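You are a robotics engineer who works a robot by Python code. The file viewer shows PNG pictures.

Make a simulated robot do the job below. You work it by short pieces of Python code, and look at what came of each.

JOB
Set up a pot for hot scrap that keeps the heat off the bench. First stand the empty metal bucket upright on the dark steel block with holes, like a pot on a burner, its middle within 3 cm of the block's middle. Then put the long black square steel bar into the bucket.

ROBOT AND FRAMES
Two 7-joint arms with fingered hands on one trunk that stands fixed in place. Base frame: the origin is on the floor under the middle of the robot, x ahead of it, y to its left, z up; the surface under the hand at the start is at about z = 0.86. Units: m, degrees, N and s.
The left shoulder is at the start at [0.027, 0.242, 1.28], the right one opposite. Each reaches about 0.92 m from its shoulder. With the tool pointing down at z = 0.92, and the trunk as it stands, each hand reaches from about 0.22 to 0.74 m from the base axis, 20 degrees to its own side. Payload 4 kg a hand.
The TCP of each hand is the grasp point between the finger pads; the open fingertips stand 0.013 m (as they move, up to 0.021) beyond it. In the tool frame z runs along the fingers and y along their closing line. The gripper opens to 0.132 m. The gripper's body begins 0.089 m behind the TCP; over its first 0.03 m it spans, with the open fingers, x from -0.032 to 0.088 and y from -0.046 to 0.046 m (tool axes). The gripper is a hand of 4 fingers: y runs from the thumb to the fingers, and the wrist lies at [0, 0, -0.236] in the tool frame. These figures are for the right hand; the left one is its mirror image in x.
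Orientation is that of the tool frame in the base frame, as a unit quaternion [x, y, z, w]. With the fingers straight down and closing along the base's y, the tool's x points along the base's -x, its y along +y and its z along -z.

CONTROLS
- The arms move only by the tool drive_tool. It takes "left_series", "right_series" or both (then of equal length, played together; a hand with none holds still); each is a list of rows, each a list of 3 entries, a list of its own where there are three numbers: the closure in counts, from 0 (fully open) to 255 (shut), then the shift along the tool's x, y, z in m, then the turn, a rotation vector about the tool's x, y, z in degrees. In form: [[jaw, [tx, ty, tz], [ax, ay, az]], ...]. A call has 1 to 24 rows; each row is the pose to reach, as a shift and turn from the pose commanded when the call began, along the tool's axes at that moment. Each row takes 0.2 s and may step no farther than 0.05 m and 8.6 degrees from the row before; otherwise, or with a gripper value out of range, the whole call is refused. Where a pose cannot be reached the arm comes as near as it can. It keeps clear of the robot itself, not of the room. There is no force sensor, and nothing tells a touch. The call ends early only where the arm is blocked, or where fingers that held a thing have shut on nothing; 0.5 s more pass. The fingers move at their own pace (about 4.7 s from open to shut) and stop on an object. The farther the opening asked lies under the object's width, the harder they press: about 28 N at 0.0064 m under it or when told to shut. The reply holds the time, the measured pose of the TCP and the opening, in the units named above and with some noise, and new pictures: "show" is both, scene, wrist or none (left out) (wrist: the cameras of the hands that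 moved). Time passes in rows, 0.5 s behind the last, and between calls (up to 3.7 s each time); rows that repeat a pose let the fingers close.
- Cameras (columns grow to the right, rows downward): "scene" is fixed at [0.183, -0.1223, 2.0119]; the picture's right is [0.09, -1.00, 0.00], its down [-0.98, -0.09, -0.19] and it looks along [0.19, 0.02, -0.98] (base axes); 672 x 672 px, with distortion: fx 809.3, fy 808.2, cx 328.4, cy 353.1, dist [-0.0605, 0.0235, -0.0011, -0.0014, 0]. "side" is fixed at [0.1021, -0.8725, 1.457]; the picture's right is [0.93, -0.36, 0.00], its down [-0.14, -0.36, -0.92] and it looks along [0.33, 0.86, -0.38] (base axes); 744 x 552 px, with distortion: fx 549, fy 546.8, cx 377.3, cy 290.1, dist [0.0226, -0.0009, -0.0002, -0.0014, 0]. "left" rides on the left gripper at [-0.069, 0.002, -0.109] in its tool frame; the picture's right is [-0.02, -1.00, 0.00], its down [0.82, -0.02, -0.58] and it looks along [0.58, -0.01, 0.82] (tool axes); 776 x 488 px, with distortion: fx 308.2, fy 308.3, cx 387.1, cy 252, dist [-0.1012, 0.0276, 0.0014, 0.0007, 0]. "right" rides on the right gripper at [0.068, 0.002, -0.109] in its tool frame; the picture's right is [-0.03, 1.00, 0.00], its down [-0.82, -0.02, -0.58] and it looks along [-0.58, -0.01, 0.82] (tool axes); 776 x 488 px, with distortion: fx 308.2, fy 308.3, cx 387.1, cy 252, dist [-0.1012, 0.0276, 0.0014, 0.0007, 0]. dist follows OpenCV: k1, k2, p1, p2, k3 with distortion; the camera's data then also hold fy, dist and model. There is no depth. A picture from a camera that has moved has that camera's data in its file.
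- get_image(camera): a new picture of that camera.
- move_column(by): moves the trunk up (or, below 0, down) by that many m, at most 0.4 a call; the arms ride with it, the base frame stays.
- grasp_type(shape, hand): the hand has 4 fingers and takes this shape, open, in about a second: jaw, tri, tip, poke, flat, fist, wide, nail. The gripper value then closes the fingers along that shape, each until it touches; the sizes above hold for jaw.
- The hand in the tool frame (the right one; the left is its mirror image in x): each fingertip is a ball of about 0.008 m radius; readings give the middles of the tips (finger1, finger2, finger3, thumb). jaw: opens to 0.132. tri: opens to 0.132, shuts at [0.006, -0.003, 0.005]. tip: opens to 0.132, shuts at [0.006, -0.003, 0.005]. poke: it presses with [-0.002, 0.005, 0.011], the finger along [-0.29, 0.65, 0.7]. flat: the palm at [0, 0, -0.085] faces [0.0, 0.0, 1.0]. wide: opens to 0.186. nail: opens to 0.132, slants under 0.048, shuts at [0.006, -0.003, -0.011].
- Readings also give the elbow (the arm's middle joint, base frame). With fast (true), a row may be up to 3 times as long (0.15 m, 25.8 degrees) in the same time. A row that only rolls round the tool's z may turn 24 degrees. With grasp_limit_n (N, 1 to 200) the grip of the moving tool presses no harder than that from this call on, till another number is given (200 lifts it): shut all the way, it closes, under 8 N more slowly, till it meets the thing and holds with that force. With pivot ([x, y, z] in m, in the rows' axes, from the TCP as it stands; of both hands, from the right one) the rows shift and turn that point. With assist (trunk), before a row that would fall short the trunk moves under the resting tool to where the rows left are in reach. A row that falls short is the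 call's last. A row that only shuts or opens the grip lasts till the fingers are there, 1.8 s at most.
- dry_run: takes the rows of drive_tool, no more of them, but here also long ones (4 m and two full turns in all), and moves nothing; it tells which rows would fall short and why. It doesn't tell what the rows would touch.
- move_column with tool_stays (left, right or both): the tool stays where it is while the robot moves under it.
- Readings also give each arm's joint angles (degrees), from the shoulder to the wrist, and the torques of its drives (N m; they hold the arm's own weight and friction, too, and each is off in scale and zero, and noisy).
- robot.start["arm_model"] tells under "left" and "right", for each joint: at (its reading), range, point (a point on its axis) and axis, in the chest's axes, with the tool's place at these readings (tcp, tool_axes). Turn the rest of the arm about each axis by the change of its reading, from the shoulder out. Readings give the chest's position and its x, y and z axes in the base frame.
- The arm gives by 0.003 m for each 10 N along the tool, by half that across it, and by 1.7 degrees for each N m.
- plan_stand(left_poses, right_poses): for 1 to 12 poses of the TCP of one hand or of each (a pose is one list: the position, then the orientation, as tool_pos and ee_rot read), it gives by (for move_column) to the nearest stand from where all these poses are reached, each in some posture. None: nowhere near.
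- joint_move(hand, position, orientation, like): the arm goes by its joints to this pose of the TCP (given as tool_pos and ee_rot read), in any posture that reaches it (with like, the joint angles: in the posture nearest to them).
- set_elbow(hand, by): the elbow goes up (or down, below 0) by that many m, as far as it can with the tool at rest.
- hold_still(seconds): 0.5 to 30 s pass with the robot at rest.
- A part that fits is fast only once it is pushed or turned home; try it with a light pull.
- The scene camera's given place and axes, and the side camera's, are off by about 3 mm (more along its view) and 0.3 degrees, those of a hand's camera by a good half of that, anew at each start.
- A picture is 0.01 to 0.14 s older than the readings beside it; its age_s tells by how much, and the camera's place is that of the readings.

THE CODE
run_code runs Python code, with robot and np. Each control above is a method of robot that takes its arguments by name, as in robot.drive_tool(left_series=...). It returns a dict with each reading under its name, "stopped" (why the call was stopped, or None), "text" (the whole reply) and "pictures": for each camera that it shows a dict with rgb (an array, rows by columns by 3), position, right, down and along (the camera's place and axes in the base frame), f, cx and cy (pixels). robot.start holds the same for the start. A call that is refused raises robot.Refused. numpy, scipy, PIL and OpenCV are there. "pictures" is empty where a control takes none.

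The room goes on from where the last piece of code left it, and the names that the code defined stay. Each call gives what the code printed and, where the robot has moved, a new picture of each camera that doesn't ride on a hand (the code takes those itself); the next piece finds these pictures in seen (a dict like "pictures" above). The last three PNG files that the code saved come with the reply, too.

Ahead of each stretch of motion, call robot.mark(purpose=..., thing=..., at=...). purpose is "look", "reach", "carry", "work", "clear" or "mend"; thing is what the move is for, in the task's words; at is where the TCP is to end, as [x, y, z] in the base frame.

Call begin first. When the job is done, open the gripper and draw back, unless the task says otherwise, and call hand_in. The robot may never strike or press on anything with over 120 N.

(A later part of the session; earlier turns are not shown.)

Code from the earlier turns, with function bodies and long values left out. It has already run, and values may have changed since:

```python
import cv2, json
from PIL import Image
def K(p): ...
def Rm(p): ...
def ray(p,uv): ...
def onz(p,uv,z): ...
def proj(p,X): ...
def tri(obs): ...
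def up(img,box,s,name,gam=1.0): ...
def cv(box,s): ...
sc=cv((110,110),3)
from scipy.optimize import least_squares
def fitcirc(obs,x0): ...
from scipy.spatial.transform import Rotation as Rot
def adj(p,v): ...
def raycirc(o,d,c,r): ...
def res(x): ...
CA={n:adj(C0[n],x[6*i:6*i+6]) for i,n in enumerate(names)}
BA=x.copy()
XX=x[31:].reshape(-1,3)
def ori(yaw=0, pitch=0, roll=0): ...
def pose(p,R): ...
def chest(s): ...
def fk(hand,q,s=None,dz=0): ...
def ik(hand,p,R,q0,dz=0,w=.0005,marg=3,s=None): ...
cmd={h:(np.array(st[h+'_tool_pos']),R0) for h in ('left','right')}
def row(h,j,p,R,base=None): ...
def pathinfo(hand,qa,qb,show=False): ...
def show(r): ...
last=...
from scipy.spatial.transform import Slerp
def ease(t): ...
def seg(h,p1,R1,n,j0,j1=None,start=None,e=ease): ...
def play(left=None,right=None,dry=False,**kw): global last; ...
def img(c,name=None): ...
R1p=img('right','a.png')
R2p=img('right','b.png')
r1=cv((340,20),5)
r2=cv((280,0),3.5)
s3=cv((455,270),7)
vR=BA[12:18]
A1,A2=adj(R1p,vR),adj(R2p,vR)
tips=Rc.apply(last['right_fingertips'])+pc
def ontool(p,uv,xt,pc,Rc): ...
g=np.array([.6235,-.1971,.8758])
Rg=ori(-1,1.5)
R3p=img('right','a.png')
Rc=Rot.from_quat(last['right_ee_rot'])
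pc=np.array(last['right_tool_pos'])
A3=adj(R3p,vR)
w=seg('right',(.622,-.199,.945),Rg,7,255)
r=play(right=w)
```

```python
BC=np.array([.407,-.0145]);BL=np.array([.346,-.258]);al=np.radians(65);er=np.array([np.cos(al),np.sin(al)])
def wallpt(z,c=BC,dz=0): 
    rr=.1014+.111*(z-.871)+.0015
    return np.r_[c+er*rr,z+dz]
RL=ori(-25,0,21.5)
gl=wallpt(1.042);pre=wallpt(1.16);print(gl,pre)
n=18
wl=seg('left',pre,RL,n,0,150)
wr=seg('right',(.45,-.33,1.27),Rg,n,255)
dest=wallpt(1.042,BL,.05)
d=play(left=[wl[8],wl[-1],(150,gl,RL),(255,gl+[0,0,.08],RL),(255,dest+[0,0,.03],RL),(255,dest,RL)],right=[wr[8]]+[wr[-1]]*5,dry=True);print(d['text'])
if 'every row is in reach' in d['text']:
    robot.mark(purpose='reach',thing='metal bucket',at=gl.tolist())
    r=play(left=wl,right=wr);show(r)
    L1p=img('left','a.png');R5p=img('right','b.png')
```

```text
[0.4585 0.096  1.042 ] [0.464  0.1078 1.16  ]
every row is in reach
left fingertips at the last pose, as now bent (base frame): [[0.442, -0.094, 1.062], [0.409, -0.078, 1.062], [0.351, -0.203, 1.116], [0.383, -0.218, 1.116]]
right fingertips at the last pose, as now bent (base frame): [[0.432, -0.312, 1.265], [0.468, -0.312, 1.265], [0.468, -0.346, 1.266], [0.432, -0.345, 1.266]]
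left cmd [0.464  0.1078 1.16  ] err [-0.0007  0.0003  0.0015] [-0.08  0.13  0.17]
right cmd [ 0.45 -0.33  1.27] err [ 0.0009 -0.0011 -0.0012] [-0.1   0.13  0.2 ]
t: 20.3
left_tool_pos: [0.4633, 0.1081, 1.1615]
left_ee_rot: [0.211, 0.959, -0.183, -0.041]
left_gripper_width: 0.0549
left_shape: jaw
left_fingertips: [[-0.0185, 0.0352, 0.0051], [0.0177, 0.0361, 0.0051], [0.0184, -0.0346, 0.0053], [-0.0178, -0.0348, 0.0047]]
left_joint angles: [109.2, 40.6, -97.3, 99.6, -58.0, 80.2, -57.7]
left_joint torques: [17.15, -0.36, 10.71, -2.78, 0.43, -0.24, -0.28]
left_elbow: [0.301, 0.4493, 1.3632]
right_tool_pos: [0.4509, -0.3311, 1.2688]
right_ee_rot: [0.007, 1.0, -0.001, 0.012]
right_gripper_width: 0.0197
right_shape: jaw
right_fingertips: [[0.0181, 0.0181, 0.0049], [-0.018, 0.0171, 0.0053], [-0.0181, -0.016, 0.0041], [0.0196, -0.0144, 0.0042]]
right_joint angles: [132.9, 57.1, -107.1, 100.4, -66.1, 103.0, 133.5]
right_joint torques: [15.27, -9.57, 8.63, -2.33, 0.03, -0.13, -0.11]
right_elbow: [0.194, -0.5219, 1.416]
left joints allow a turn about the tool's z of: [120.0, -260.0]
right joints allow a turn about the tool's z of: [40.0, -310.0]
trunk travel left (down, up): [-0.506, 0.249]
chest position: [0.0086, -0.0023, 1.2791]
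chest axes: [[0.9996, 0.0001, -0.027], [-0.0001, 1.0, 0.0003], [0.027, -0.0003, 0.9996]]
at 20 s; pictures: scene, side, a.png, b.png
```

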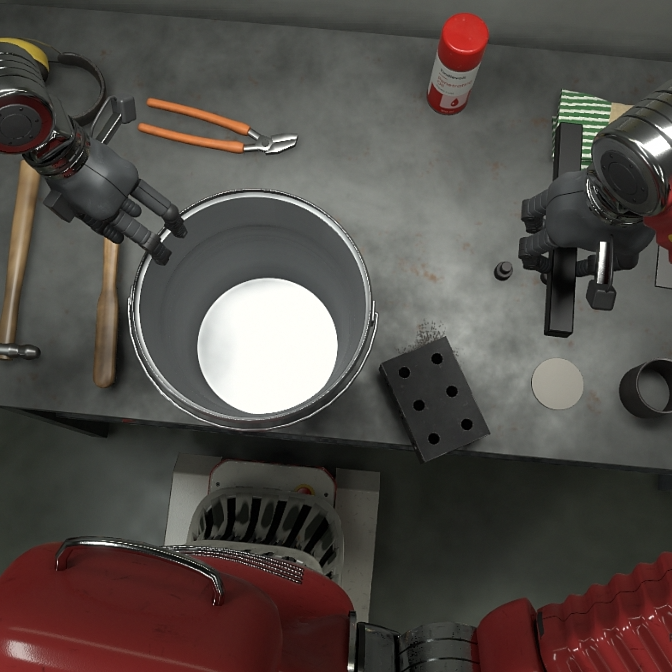

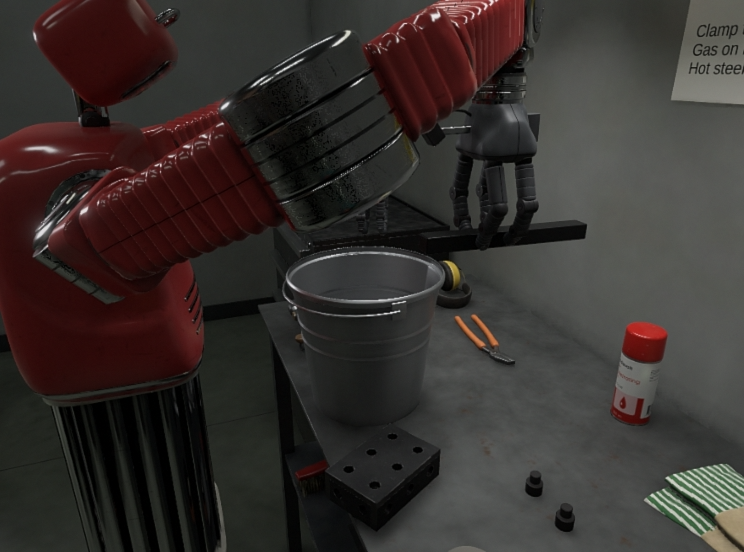

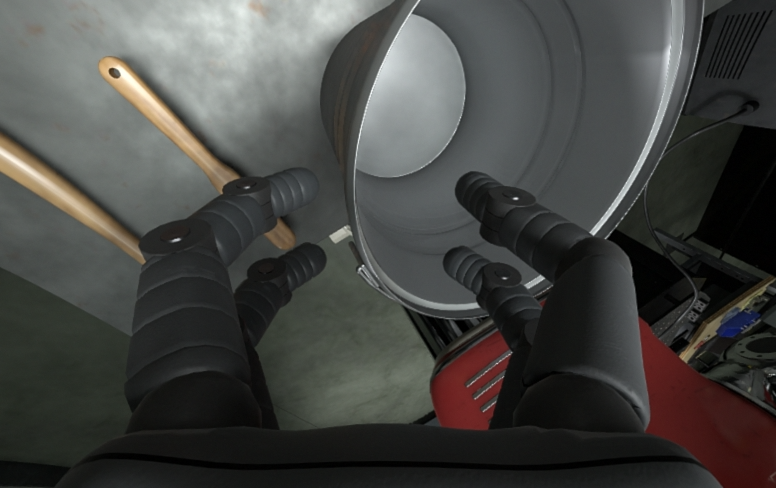

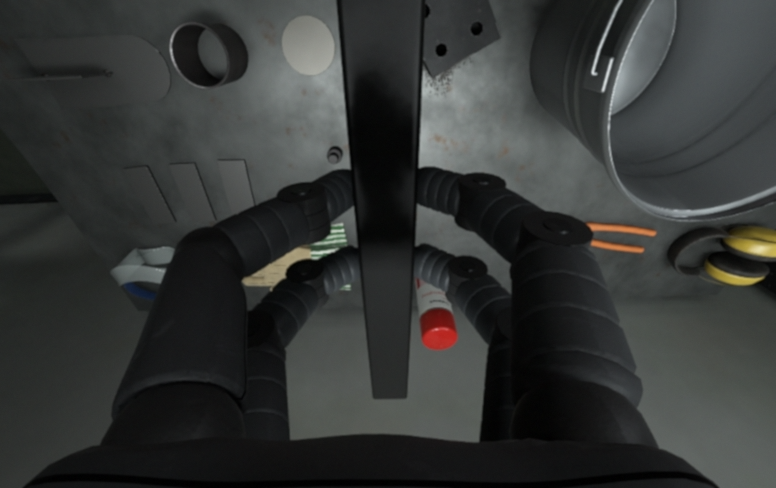

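```python
vL=BA[18:24];vS=BA[0:6];vD=BA[6:12]
ZB=.8615
def bcirc(T,r,h,n=180):
    c,R=T;t=np.linspace(0,2*np.pi,n);return R.apply(np.c_[r*np.cos(t),r*np.sin(t),np.full(n,h)])+c
def overlay(p,T,name,s=2,extra=None):
    im=cv2.resize((255*(p['rgb']/255.)**.75).astype(np.uint8),None,fx=s,fy=s,interpolation=cv2.INTER_CUBIC)
    sets=[(bcirc(T,.1337,1.116-ZB),(255,0,0)),(bcirc(T,.1014,.871-ZB),(0,200,0))]+([(np.atleast_2d(extra),(0,120,255))] if extra is not None else [])
    for X,col in sets:
        Xc=(X-p['position'])@Rm(p).T;ok=(Xc[:,2]>.01)&(np.hypot(Xc[:,0],Xc[:,1])<1.8*Xc[:,2])
        if ok.any():
            for u,v in proj(p,X[ok]): cv2.circle(im,(int((u+.5)*s),int((v+.5)*s)),2,col,-1)
    Image.fromarray(im).save(name)
T0=(np.r_[BC,ZB],Rot.identity())
overlay(adj(L1p,vL),T0,'a.png',extra=[.4013,.1304,1.1033])
overlay(adj(R5p,vR),T0,'b.png',extra=XX[:6])
```

```text
at 20 s; pictures: a.png, b.png
```

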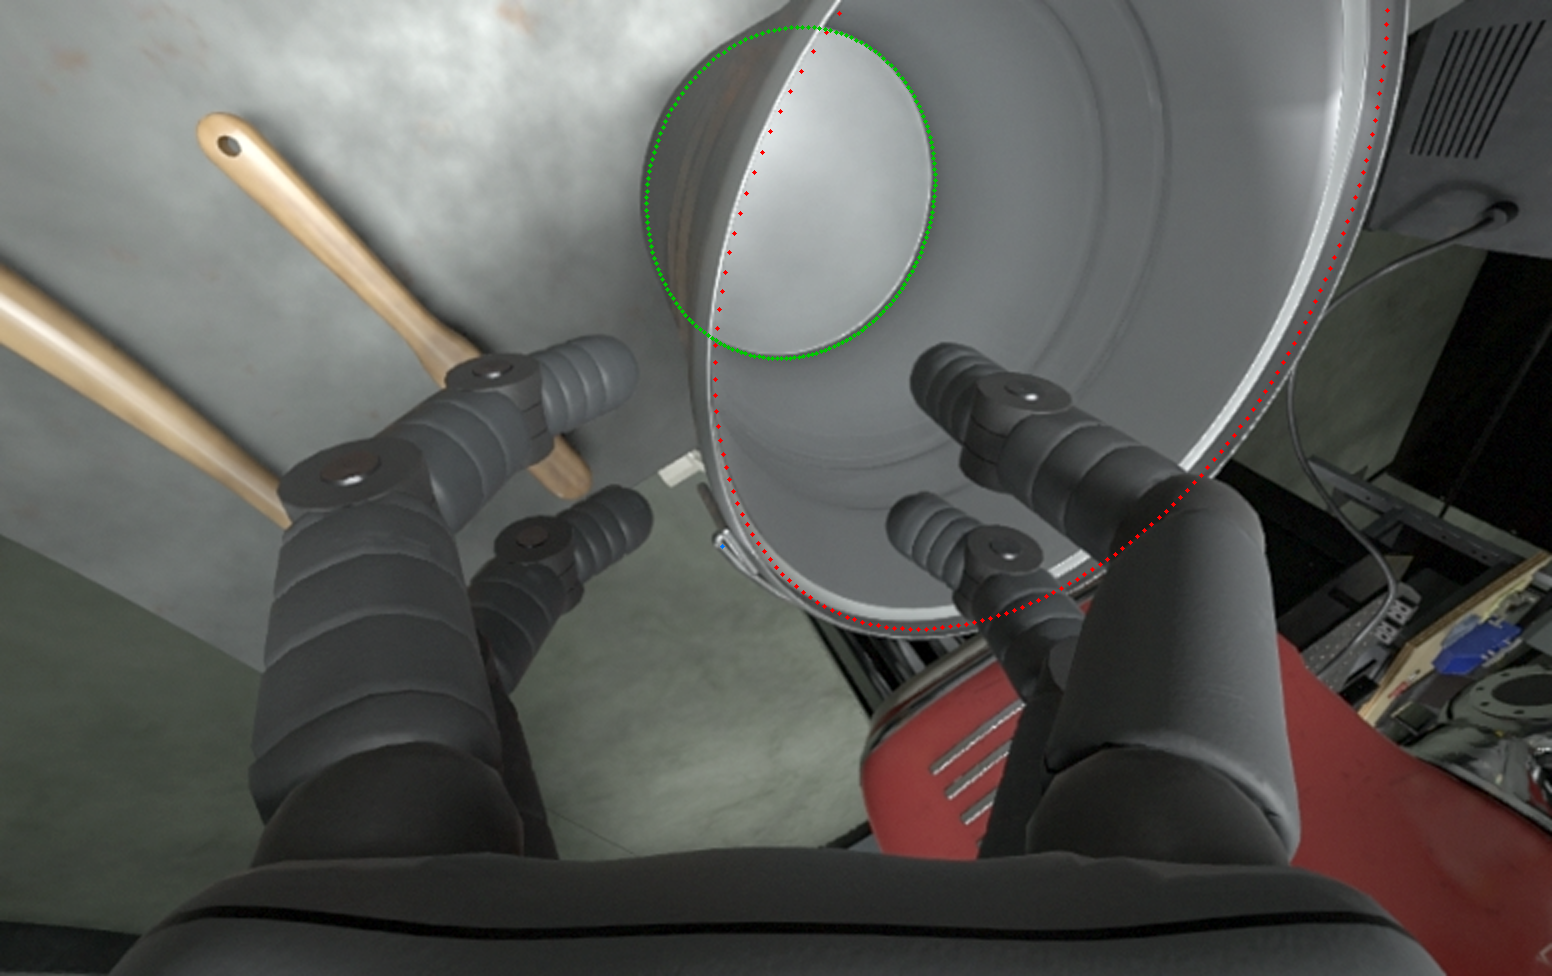

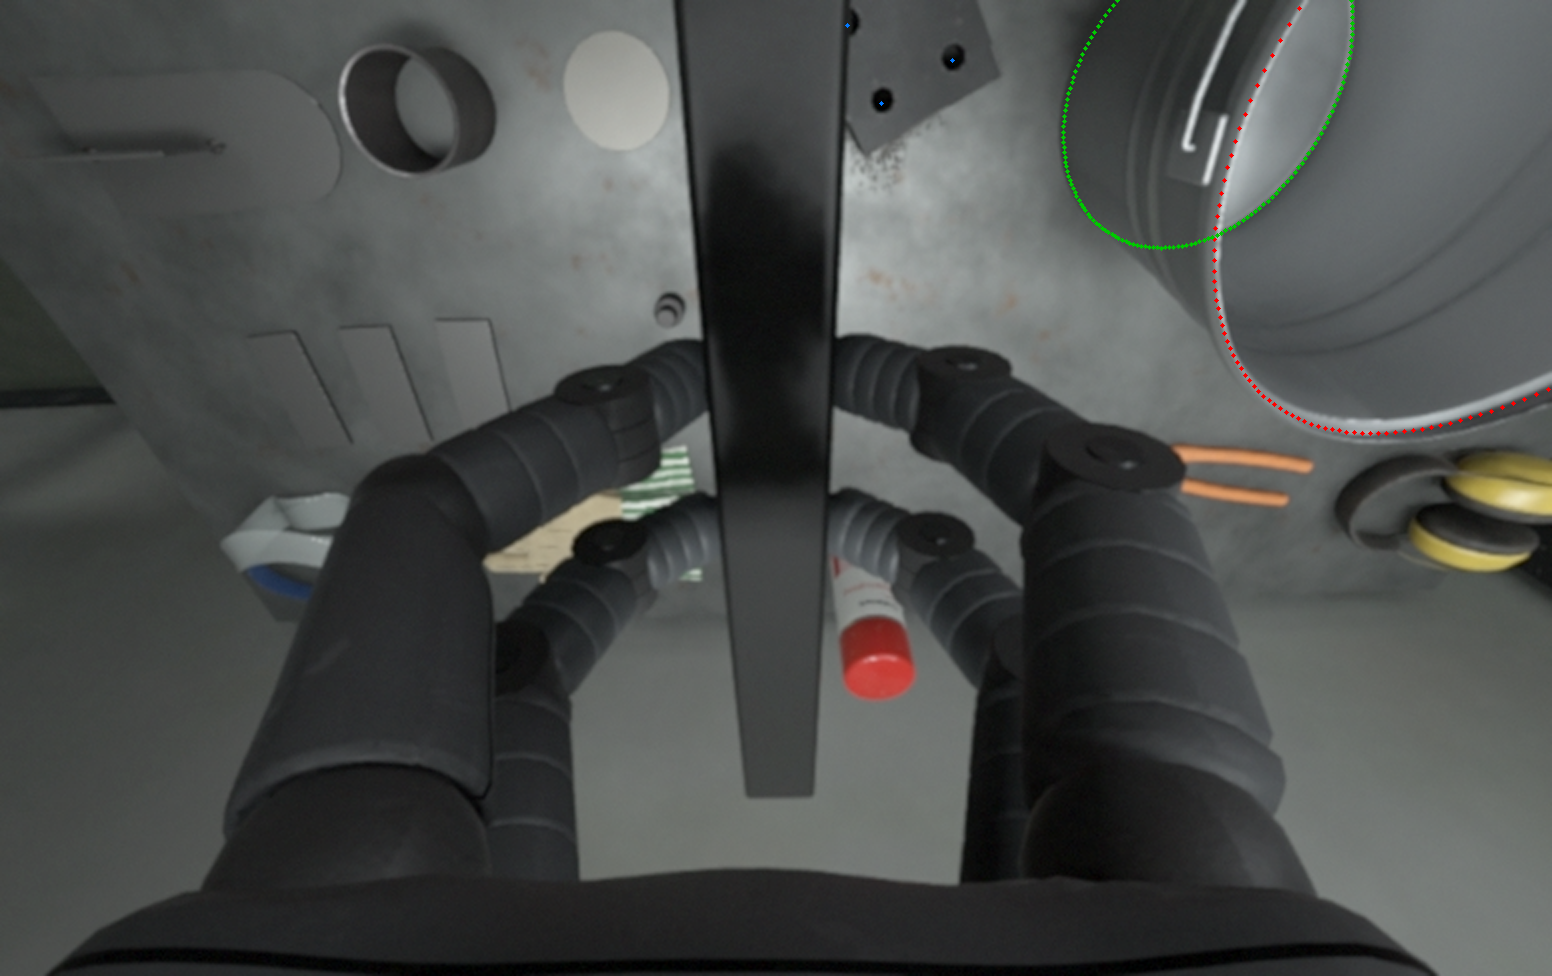

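```python
RL=ori(-25,0,22)
gl=wallpt(1.043)+np.r_[er*.0015,0]
robot.mark(purpose='reach',thing='metal bucket',at=gl.tolist())
w=seg('left',gl,RL,10,150,172)+[(255,gl,RL)]
r=play(left=w,grasp_limit_n=60);show(r)
L2p=img('left');overlay(adj(L2p,vL),T0,'a.png',s=1.5)
```

```text
left cmd [0.4592 0.0974 1.043 ] err [-0.0004  0.0011  0.0007] [ 0.25 -0.1  -0.05]
t: 24.9
left_tool_pos: [0.4588, 0.0985, 1.0437]
left_ee_rot: [0.213, 0.959, -0.184, -0.041]
left_gripper_width: 0.0012
left_shape: jaw
left_fingertips: [[-0.0182, 0.0062, 0.0041], [0.0185, 0.0082, 0.0047], [0.0183, -0.0072, 0.0038], [-0.018, -0.0068, 0.0053]]
left_joint angles: [99.9, 40.2, -103.3, 103.0, -66.9, 68.5, -58.3]
left_joint torques: [18.55, 0.84, 11.42, -2.18, 0.28, -0.07, -0.28]
left_elbow: [0.3155, 0.4466, 1.3147]
right_tool_pos: [0.451, -0.3313, 1.2687]
right_ee_rot: [0.007, 1.0, 0.0, 0.012]
right_gripper_width: 0.0199
right_shape: jaw
right_fingertips: [[0.0181, 0.0181, 0.0049], [-0.018, 0.0171, 0.0053], [-0.0181, -0.016, 0.0041], [0.0196, -0.0144, 0.0042]]
right_joint angles: [133.0, 57.1, -107.1, 100.3, -66.0, 103.1, 133.5]
right_joint torques: [16.0, -9.49, 8.73, -2.19, 0.04, -0.11, -0.09]
right_elbow: [0.1965, -0.5234, 1.4156]
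left joints allow a turn about the tool's z of: [110.0, -250.0]
trunk travel left (down, up): [-0.506, 0.249]
chest position: [0.0086, -0.0009, 1.2779]
chest axes: [[0.9996, 0.0, -0.0275], [0.0, 1.0, 0.0005], [0.0275, -0.0005, 0.9996]]
at 25 s; pictures: scene, side, a.png
```

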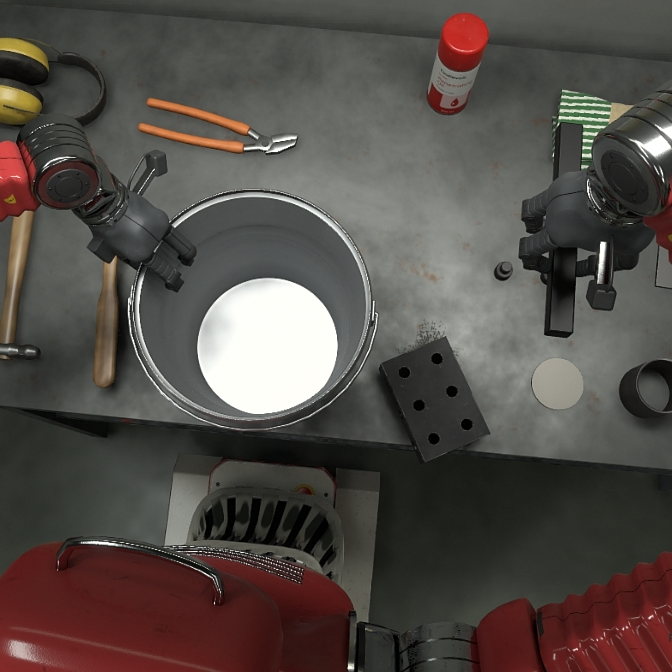

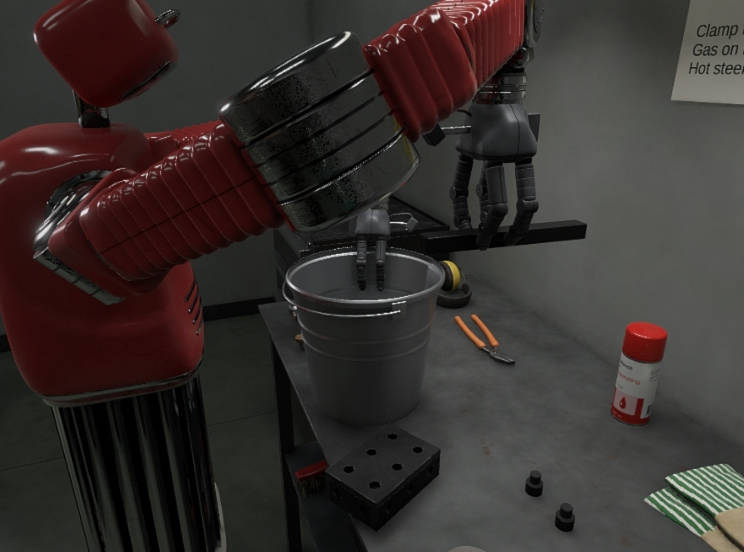

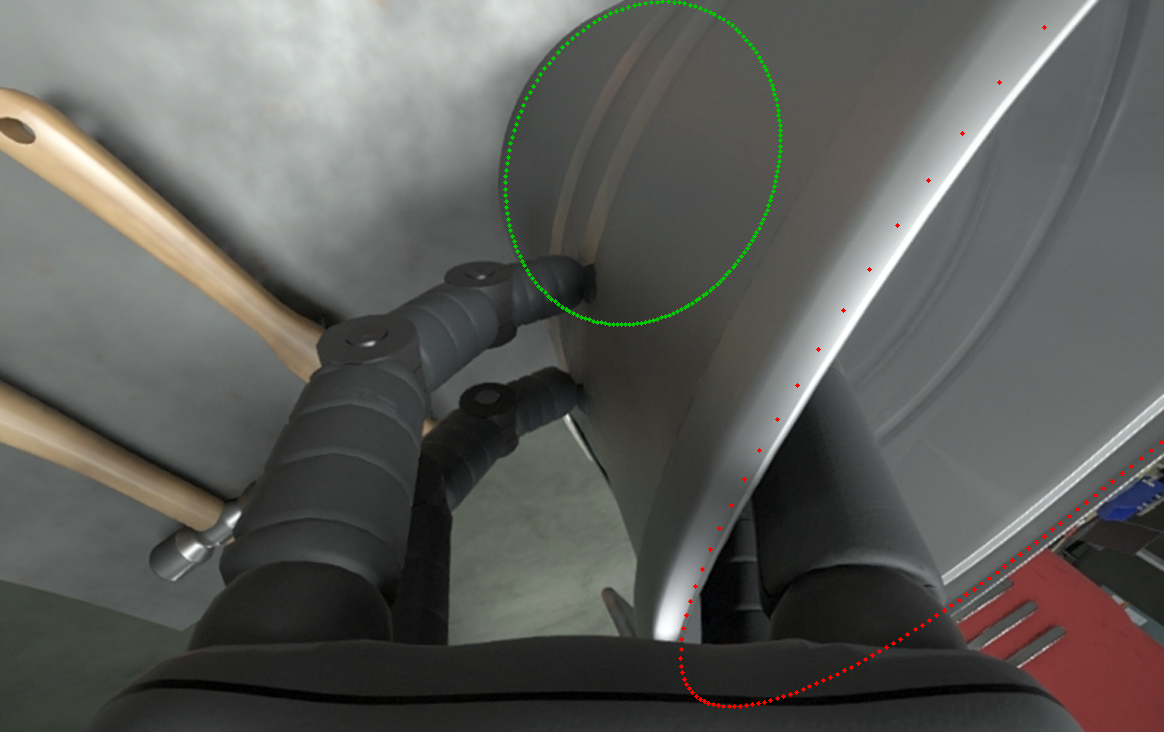

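```python
Lg=(np.array(last['left_tool_pos']),Rot.from_quat(last['left_ee_rot']))
robot.mark(purpose='carry',thing='metal bucket',at=(gl+np.r_[BL-BC,.05]).tolist())
w=seg('left',gl+[0,0,.04],ori(-25,0,24.5),8,255)
r=play(left=w);show(r)
def toolpose(h): return np.array(last[h+'_tool_pos']),Rot.from_quat(last[h+'_ee_rot'])
def carried(Tb,G0,G1):
    dR=G1[1]*G0[1].inv();return G1[0]+dR.apply(Tb[0]-G0[0]),dR*Tb[1]
T1=carried(T0,Lg,toolpose('left'))
L3p=img('left');overlay(adj(L3p,vL),T1,'a.png',s=1.5)
D3=img('side');overlay(adj(D3,vD),T1,'b.png')
S3=img('scene');overlay(adj(S3,vS),T1,'c.png')
```

```text
left cmd [0.4592 0.0974 1.083 ] err [0.0005 0.0007 0.0003] [ 0.26  0.05 -0.09]
t: 27.2
left_tool_pos: [0.4597, 0.0981, 1.0833]
left_ee_rot: [0.212, 0.954, -0.205, -0.047]
left_gripper_width: 0.0008
left_shape: jaw
left_fingertips: [[-0.0176, 0.0066, 0.0043], [0.0185, 0.0082, 0.0047], [0.018, -0.0071, 0.0049], [-0.018, -0.0068, 0.0053]]
left_joint angles: [101.8, 41.2, -99.9, 102.1, -62.4, 72.2, -59.2]
left_joint torques: [20.12, 0.85, 14.89, -2.29, 2.09, -1.42, -0.35]
left_elbow: [0.3094, 0.4517, 1.3256]
right_tool_pos: [0.4506, -0.3308, 1.2697]
right_ee_rot: [0.007, 1.0, -0.001, 0.012]
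right_gripper_width: 0.0199
right_shape: jaw
right_fingertips: [[0.0181, 0.0181, 0.0049], [-0.018, 0.0171, 0.0053], [-0.0181, -0.016, 0.0041], [0.0196, -0.0144, 0.0042]]
right_joint angles: [133.0, 57.1, -107.1, 100.3, -66.0, 103.1, 133.5]
right_joint torques: [15.76, -9.01, 8.8, -2.33, 0.03, -0.12, -0.11]
right_elbow: [0.1965, -0.5234, 1.4156]
left joints allow a turn about the tool's z of: [120.0, -260.0]
trunk travel left (down, up): [-0.506, 0.249]
chest position: [0.0096, 0.0001, 1.2777]
chest axes: [[0.9996, 0.0, -0.028], [0.0, 1.0, 0.0003], [0.028, -0.0003, 0.9996]]
at 27 s; pictures: scene, side, a.png, b.png, c.png
```

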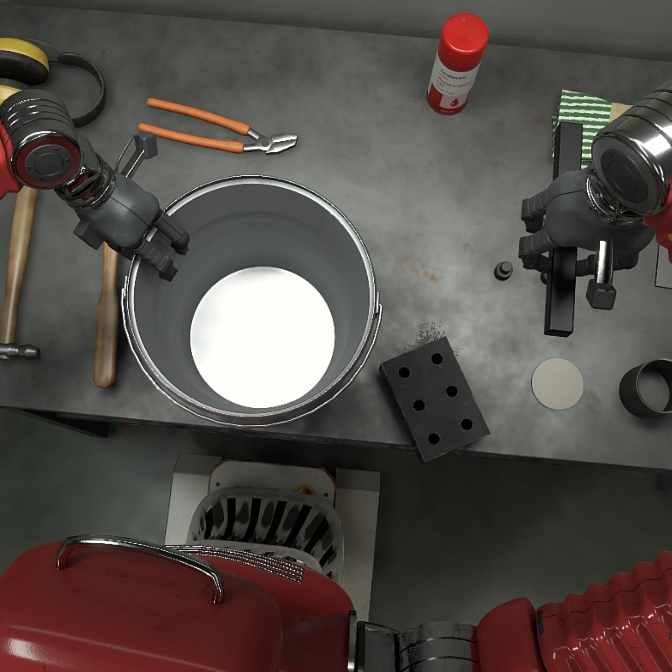

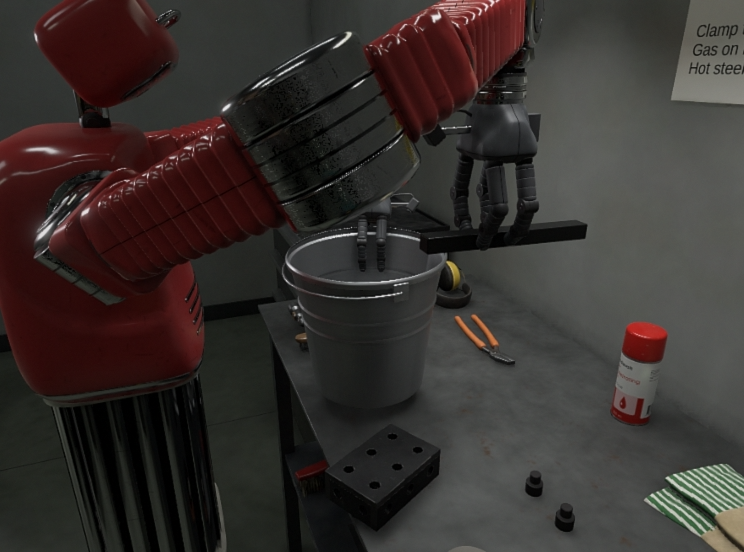

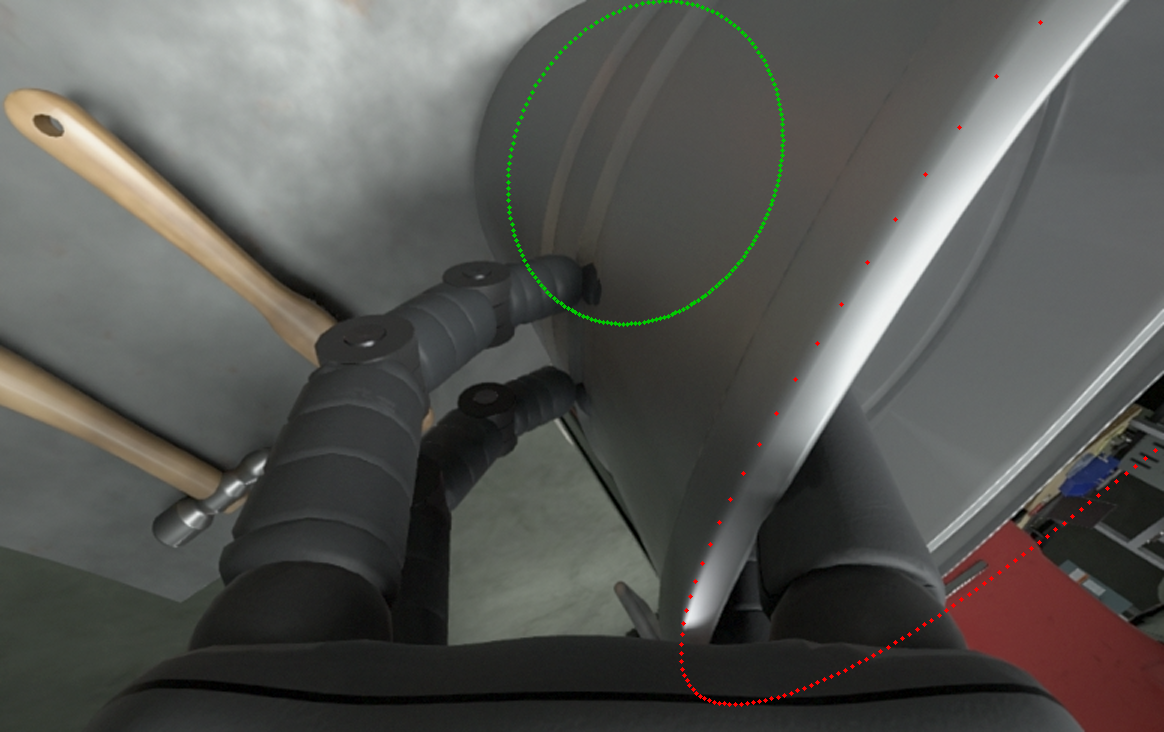

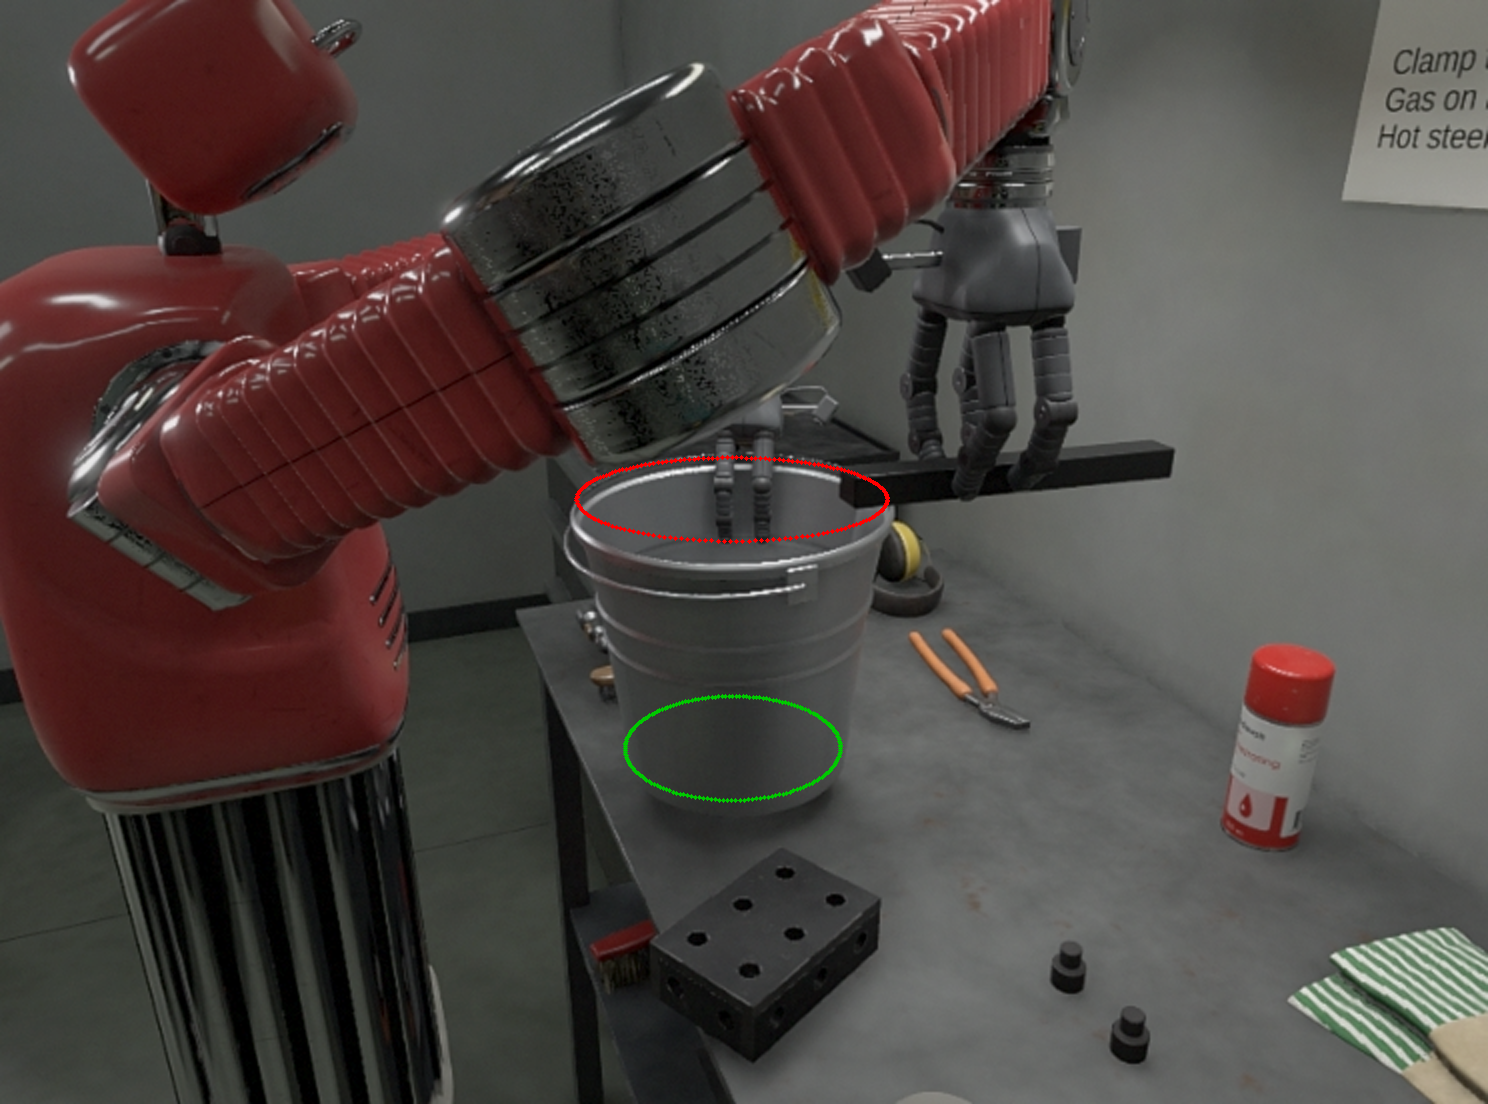

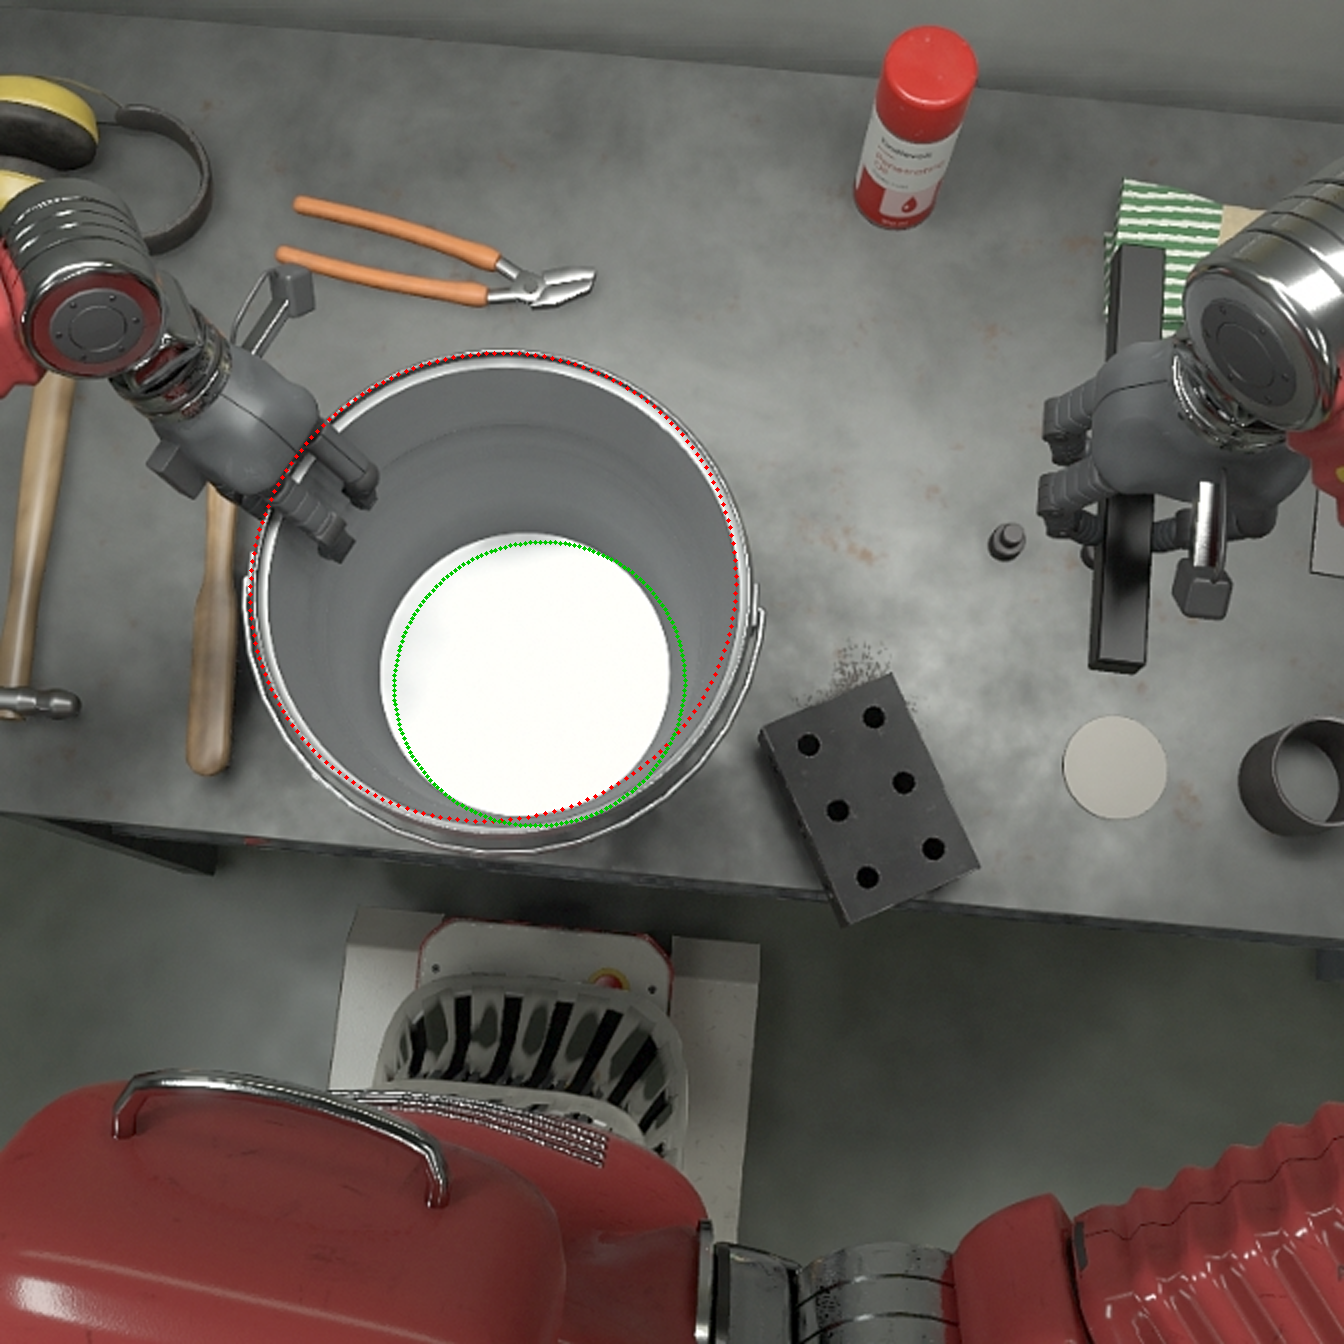

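```python
h2=cv((0,0),2);h15=cv((0,0),1.5)
def floor_edge(p,seed):
    g=p['rgb'].min(2);m=(g>175).astype(np.uint8);n,l=cv2.connectedComponents(m);m=(l==l[seed[1],seed[0]]).astype(np.uint8)
    c=max(cv2.findContours(m,cv2.RETR_EXTERNAL,cv2.CHAIN_APPROX_NONE)[0],key=len)[:,0].astype(float)
    m0=c.mean(0);c+=.5*(c-m0)/np.linalg.norm(c-m0,axis=1)[:,None]
    return [tuple(a) for a in c[::25]]
def fitb(Tg,rims,floors,points=()):
    rr=[ray(p,uv) for p,l in rims for uv in l];ff=[ray(p,uv) for p,l in floors for uv in l]
    def TT(x): return Tg[0]+x[:3],Rot.from_rotvec(x[3:])*Tg[1]
    def f(x):
        c,R=TT(x);Ri=R.inv();out=[x[5]*.01]
        for o,d in rr: out.append(raycirc(Ri.apply(o-c),Ri.apply(d),(0,0,1.116-ZB),.1337)-.005)
        for o,d in ff:
            o=Ri.apply(o-c);d=Ri.apply(d);q=o+d*(.871-ZB-o[2])/d[2];out.append(np.hypot(*q[:2])-.1014)
        for p,uv,X in points:
            o,d=ray(p,uv);out+=list(np.cross(R.apply(X)+c-o,d))
        return np.array(out)*1000
    r=least_squares(f,np.zeros(6),loss='soft_l1',x_scale=.001);T=TT(r.x)
    print('bucket',T[0],'rot',T[1].as_rotvec(degrees=True).round(2),'rms mm',np.sqrt(np.mean(r.fun**2)).round(2));return T
lugR=XX[12]-T0[0];lugL=XX[13]-T0[0]
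Sa,Da=adj(S3,vS),adj(D3,vD)
T1f=fitb(T1,[(Sa,[h2(*a) for a in [(500,348),(752,590),(680,428)]]),(Da,[h2(*a) for a in [(570,520),(895,516),(680,456)]]),(adj(L3p,vL),[h15(1160,400),h15(950,594)])],[(Sa,floor_edge(S3,(262,337)))],[(Sa,h2(762,611),lugR),(Da,h2(803,586),lugR),(Sa,h2(245,578),lugL)])
print('in-hand sag',(T1f[1]*T1[1].inv()).as_rotvec(degrees=True))
Lg1=toolpose('left')
print('tcp in bucket before/after',Lg[0]-T0[0],T1f[1].inv().apply(Lg1[0]-T1f[0]))
overlay(adj(L3p,vL),T1f,'a.png',s=1.5)
R6=img('right');overlay(adj(R6,vR),T1f,'b.png',s=1.5)
```

```text
bucket [ 0.4112 -0.0099  0.8985] rot [ 1.71 -0.8   0.19] rms mm 0.93
in-hand sag [ 3.9719 -2.0095  0.2312]
tcp in bucket before/after [0.0518 0.113  0.1822] [0.0514 0.1132 0.1808]
at 27 s; pictures: a.png, b.png
```

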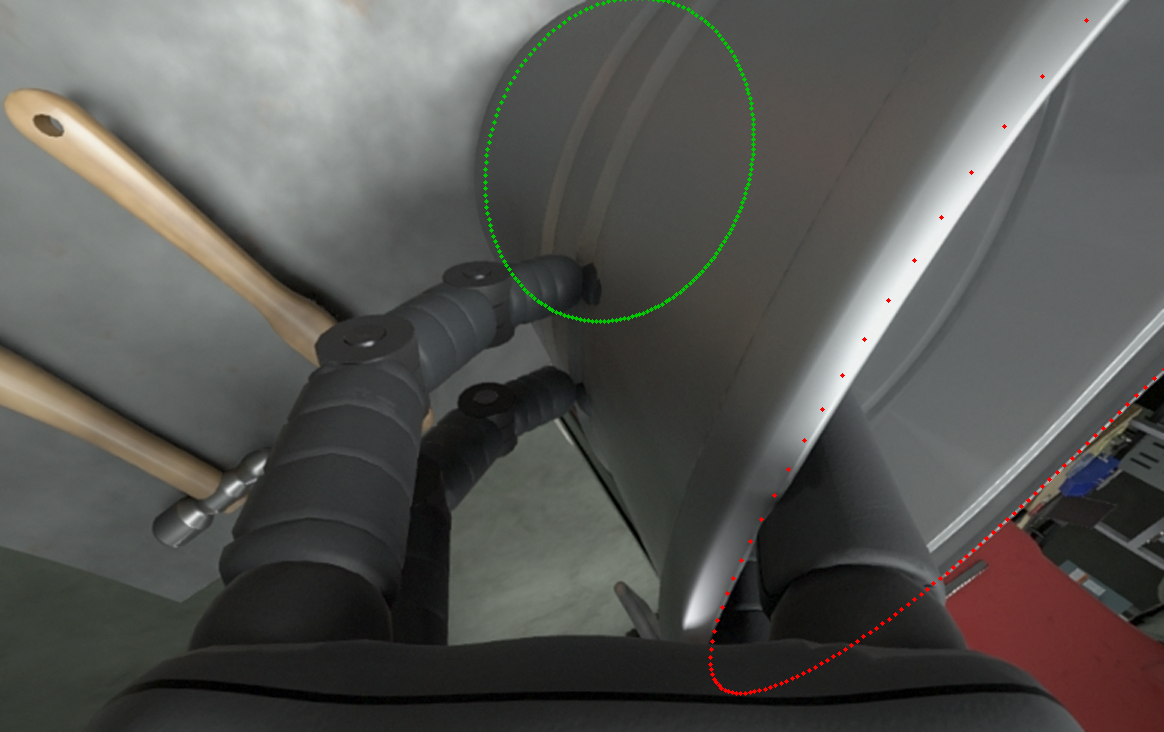

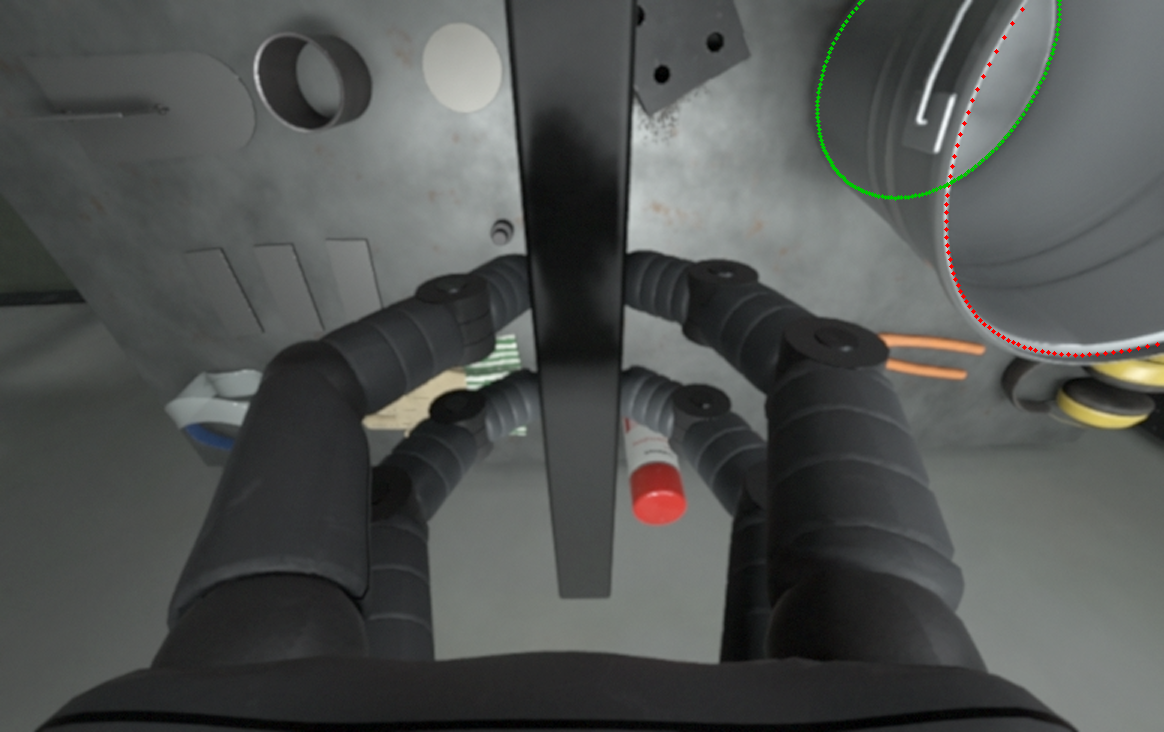

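```python
ZT=.911
def tool_for(Tb,G,Tnew):
    dR=Tnew[1]*Tb[1].inv();return Tnew[0]+dR.apply(G[0]-Tb[0]),dR*G[1]
pf,Rf=tool_for(T1f,cmd['left'],(np.r_[BL,ZT],Rot.identity()));print(pf,(Rf*ori(-25,0,26.4).inv()).as_rotvec(degrees=True))
p0,Q0=cmd['left'];sl=Slerp([0,1],Rot.concatenate([Q0,Rf]))
n=24;w=[]
for i in range(1,n+1):
    t=i/n;u=ease(np.clip((t-.12)/.88,0,1));a=ease(min(1,t/.33));b=ease(np.clip((t-.7)/.3,0,1))
    z=p0[2]+(pf[2]+.03-p0[2])*a-.014*b
    w.append((255,np.r_[p0[:2]+(pf-p0)[:2]*u,z],sl(min(1,a))))
d=play(left=w,dry=True);print(d['text'])
if 'every row is in reach' in d['text']:
    robot.mark(purpose='carry',thing='metal bucket',at=pf.tolist())
    r=play(left=w);show(r)
    T2=carried(T1f,Lg1,toolpose('left'));print(T2[0],T2[1].as_rotvec(degrees=True))
    L4p=img('left');overlay(adj(L4p,vL),T2,'a.png',s=1.5)
    D4=img('side');overlay(adj(D4,vD),T2,'b.png')
    S4=img('scene');overlay(adj(S4,vS),T2,'c.png',extra=XX[:6])
```

```text
[ 0.3969 -0.1455  1.0915] [ 0.0129 -0.0099 -0.1936]
every row is in reach
left fingertips at the last pose, as now bent (base frame): [[0.415, -0.148, 1.102], [0.382, -0.132, 1.102], [0.377, -0.145, 1.107], [0.409, -0.16, 1.107]]
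left cmd [ 0.3969 -0.1455  1.1075] err [0.0004 0.0006 0.0003] [ 0.22 -0.01  0.04]
t: 32.7
left_tool_pos: [0.3973, -0.1449, 1.1078]
left_ee_rot: [0.212, 0.951, -0.221, -0.05]
left_gripper_width: 0.0002
left_shape: jaw
left_fingertips: [[-0.0176, 0.0066, 0.0043], [0.0179, 0.0086, 0.0053], [0.018, -0.0071, 0.0049], [-0.018, -0.0068, 0.0053]]
left_joint angles: [106.0, 9.1, -100.0, 94.5, -60.4, 59.9, -37.3]
left_joint torques: [21.08, 4.1, 16.23, -4.04, 1.5, -2.21, -0.3]
left_elbow: [0.3702, 0.2683, 1.362]
right_tool_pos: [0.4505, -0.3312, 1.2699]
right_ee_rot: [0.007, 1.0, 0.0, 0.012]
right_gripper_width: 0.0199
right_shape: jaw
right_fingertips: [[0.0181, 0.0181, 0.0049], [-0.018, 0.0171, 0.0053], [-0.0181, -0.016, 0.0041], [0.0196, -0.0144, 0.0042]]
right_joint angles: [133.0, 57.1, -107.1, 100.3, -66.0, 103.1, 133.5]
right_joint torques: [15.79, -8.42, 8.78, -2.25, 0.01, -0.07, -0.09]
right_elbow: [0.1974, -0.5206, 1.4163]
left joints allow a turn about the tool's z of: [140.0, -270.0]
trunk travel left (down, up): [-0.506, 0.249]
chest position: [0.0093, -0.0012, 1.28]
chest axes: [[0.9996, 0.0, -0.0277], [0.0, 1.0, 0.0006], [0.0277, -0.0006, 0.9996]]
[ 0.3463 -0.2584  0.927 ] [-0.0382 -0.0611  0.1377]
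at 33 s; pictures: scene, side, a.png, b.png, c.png
```

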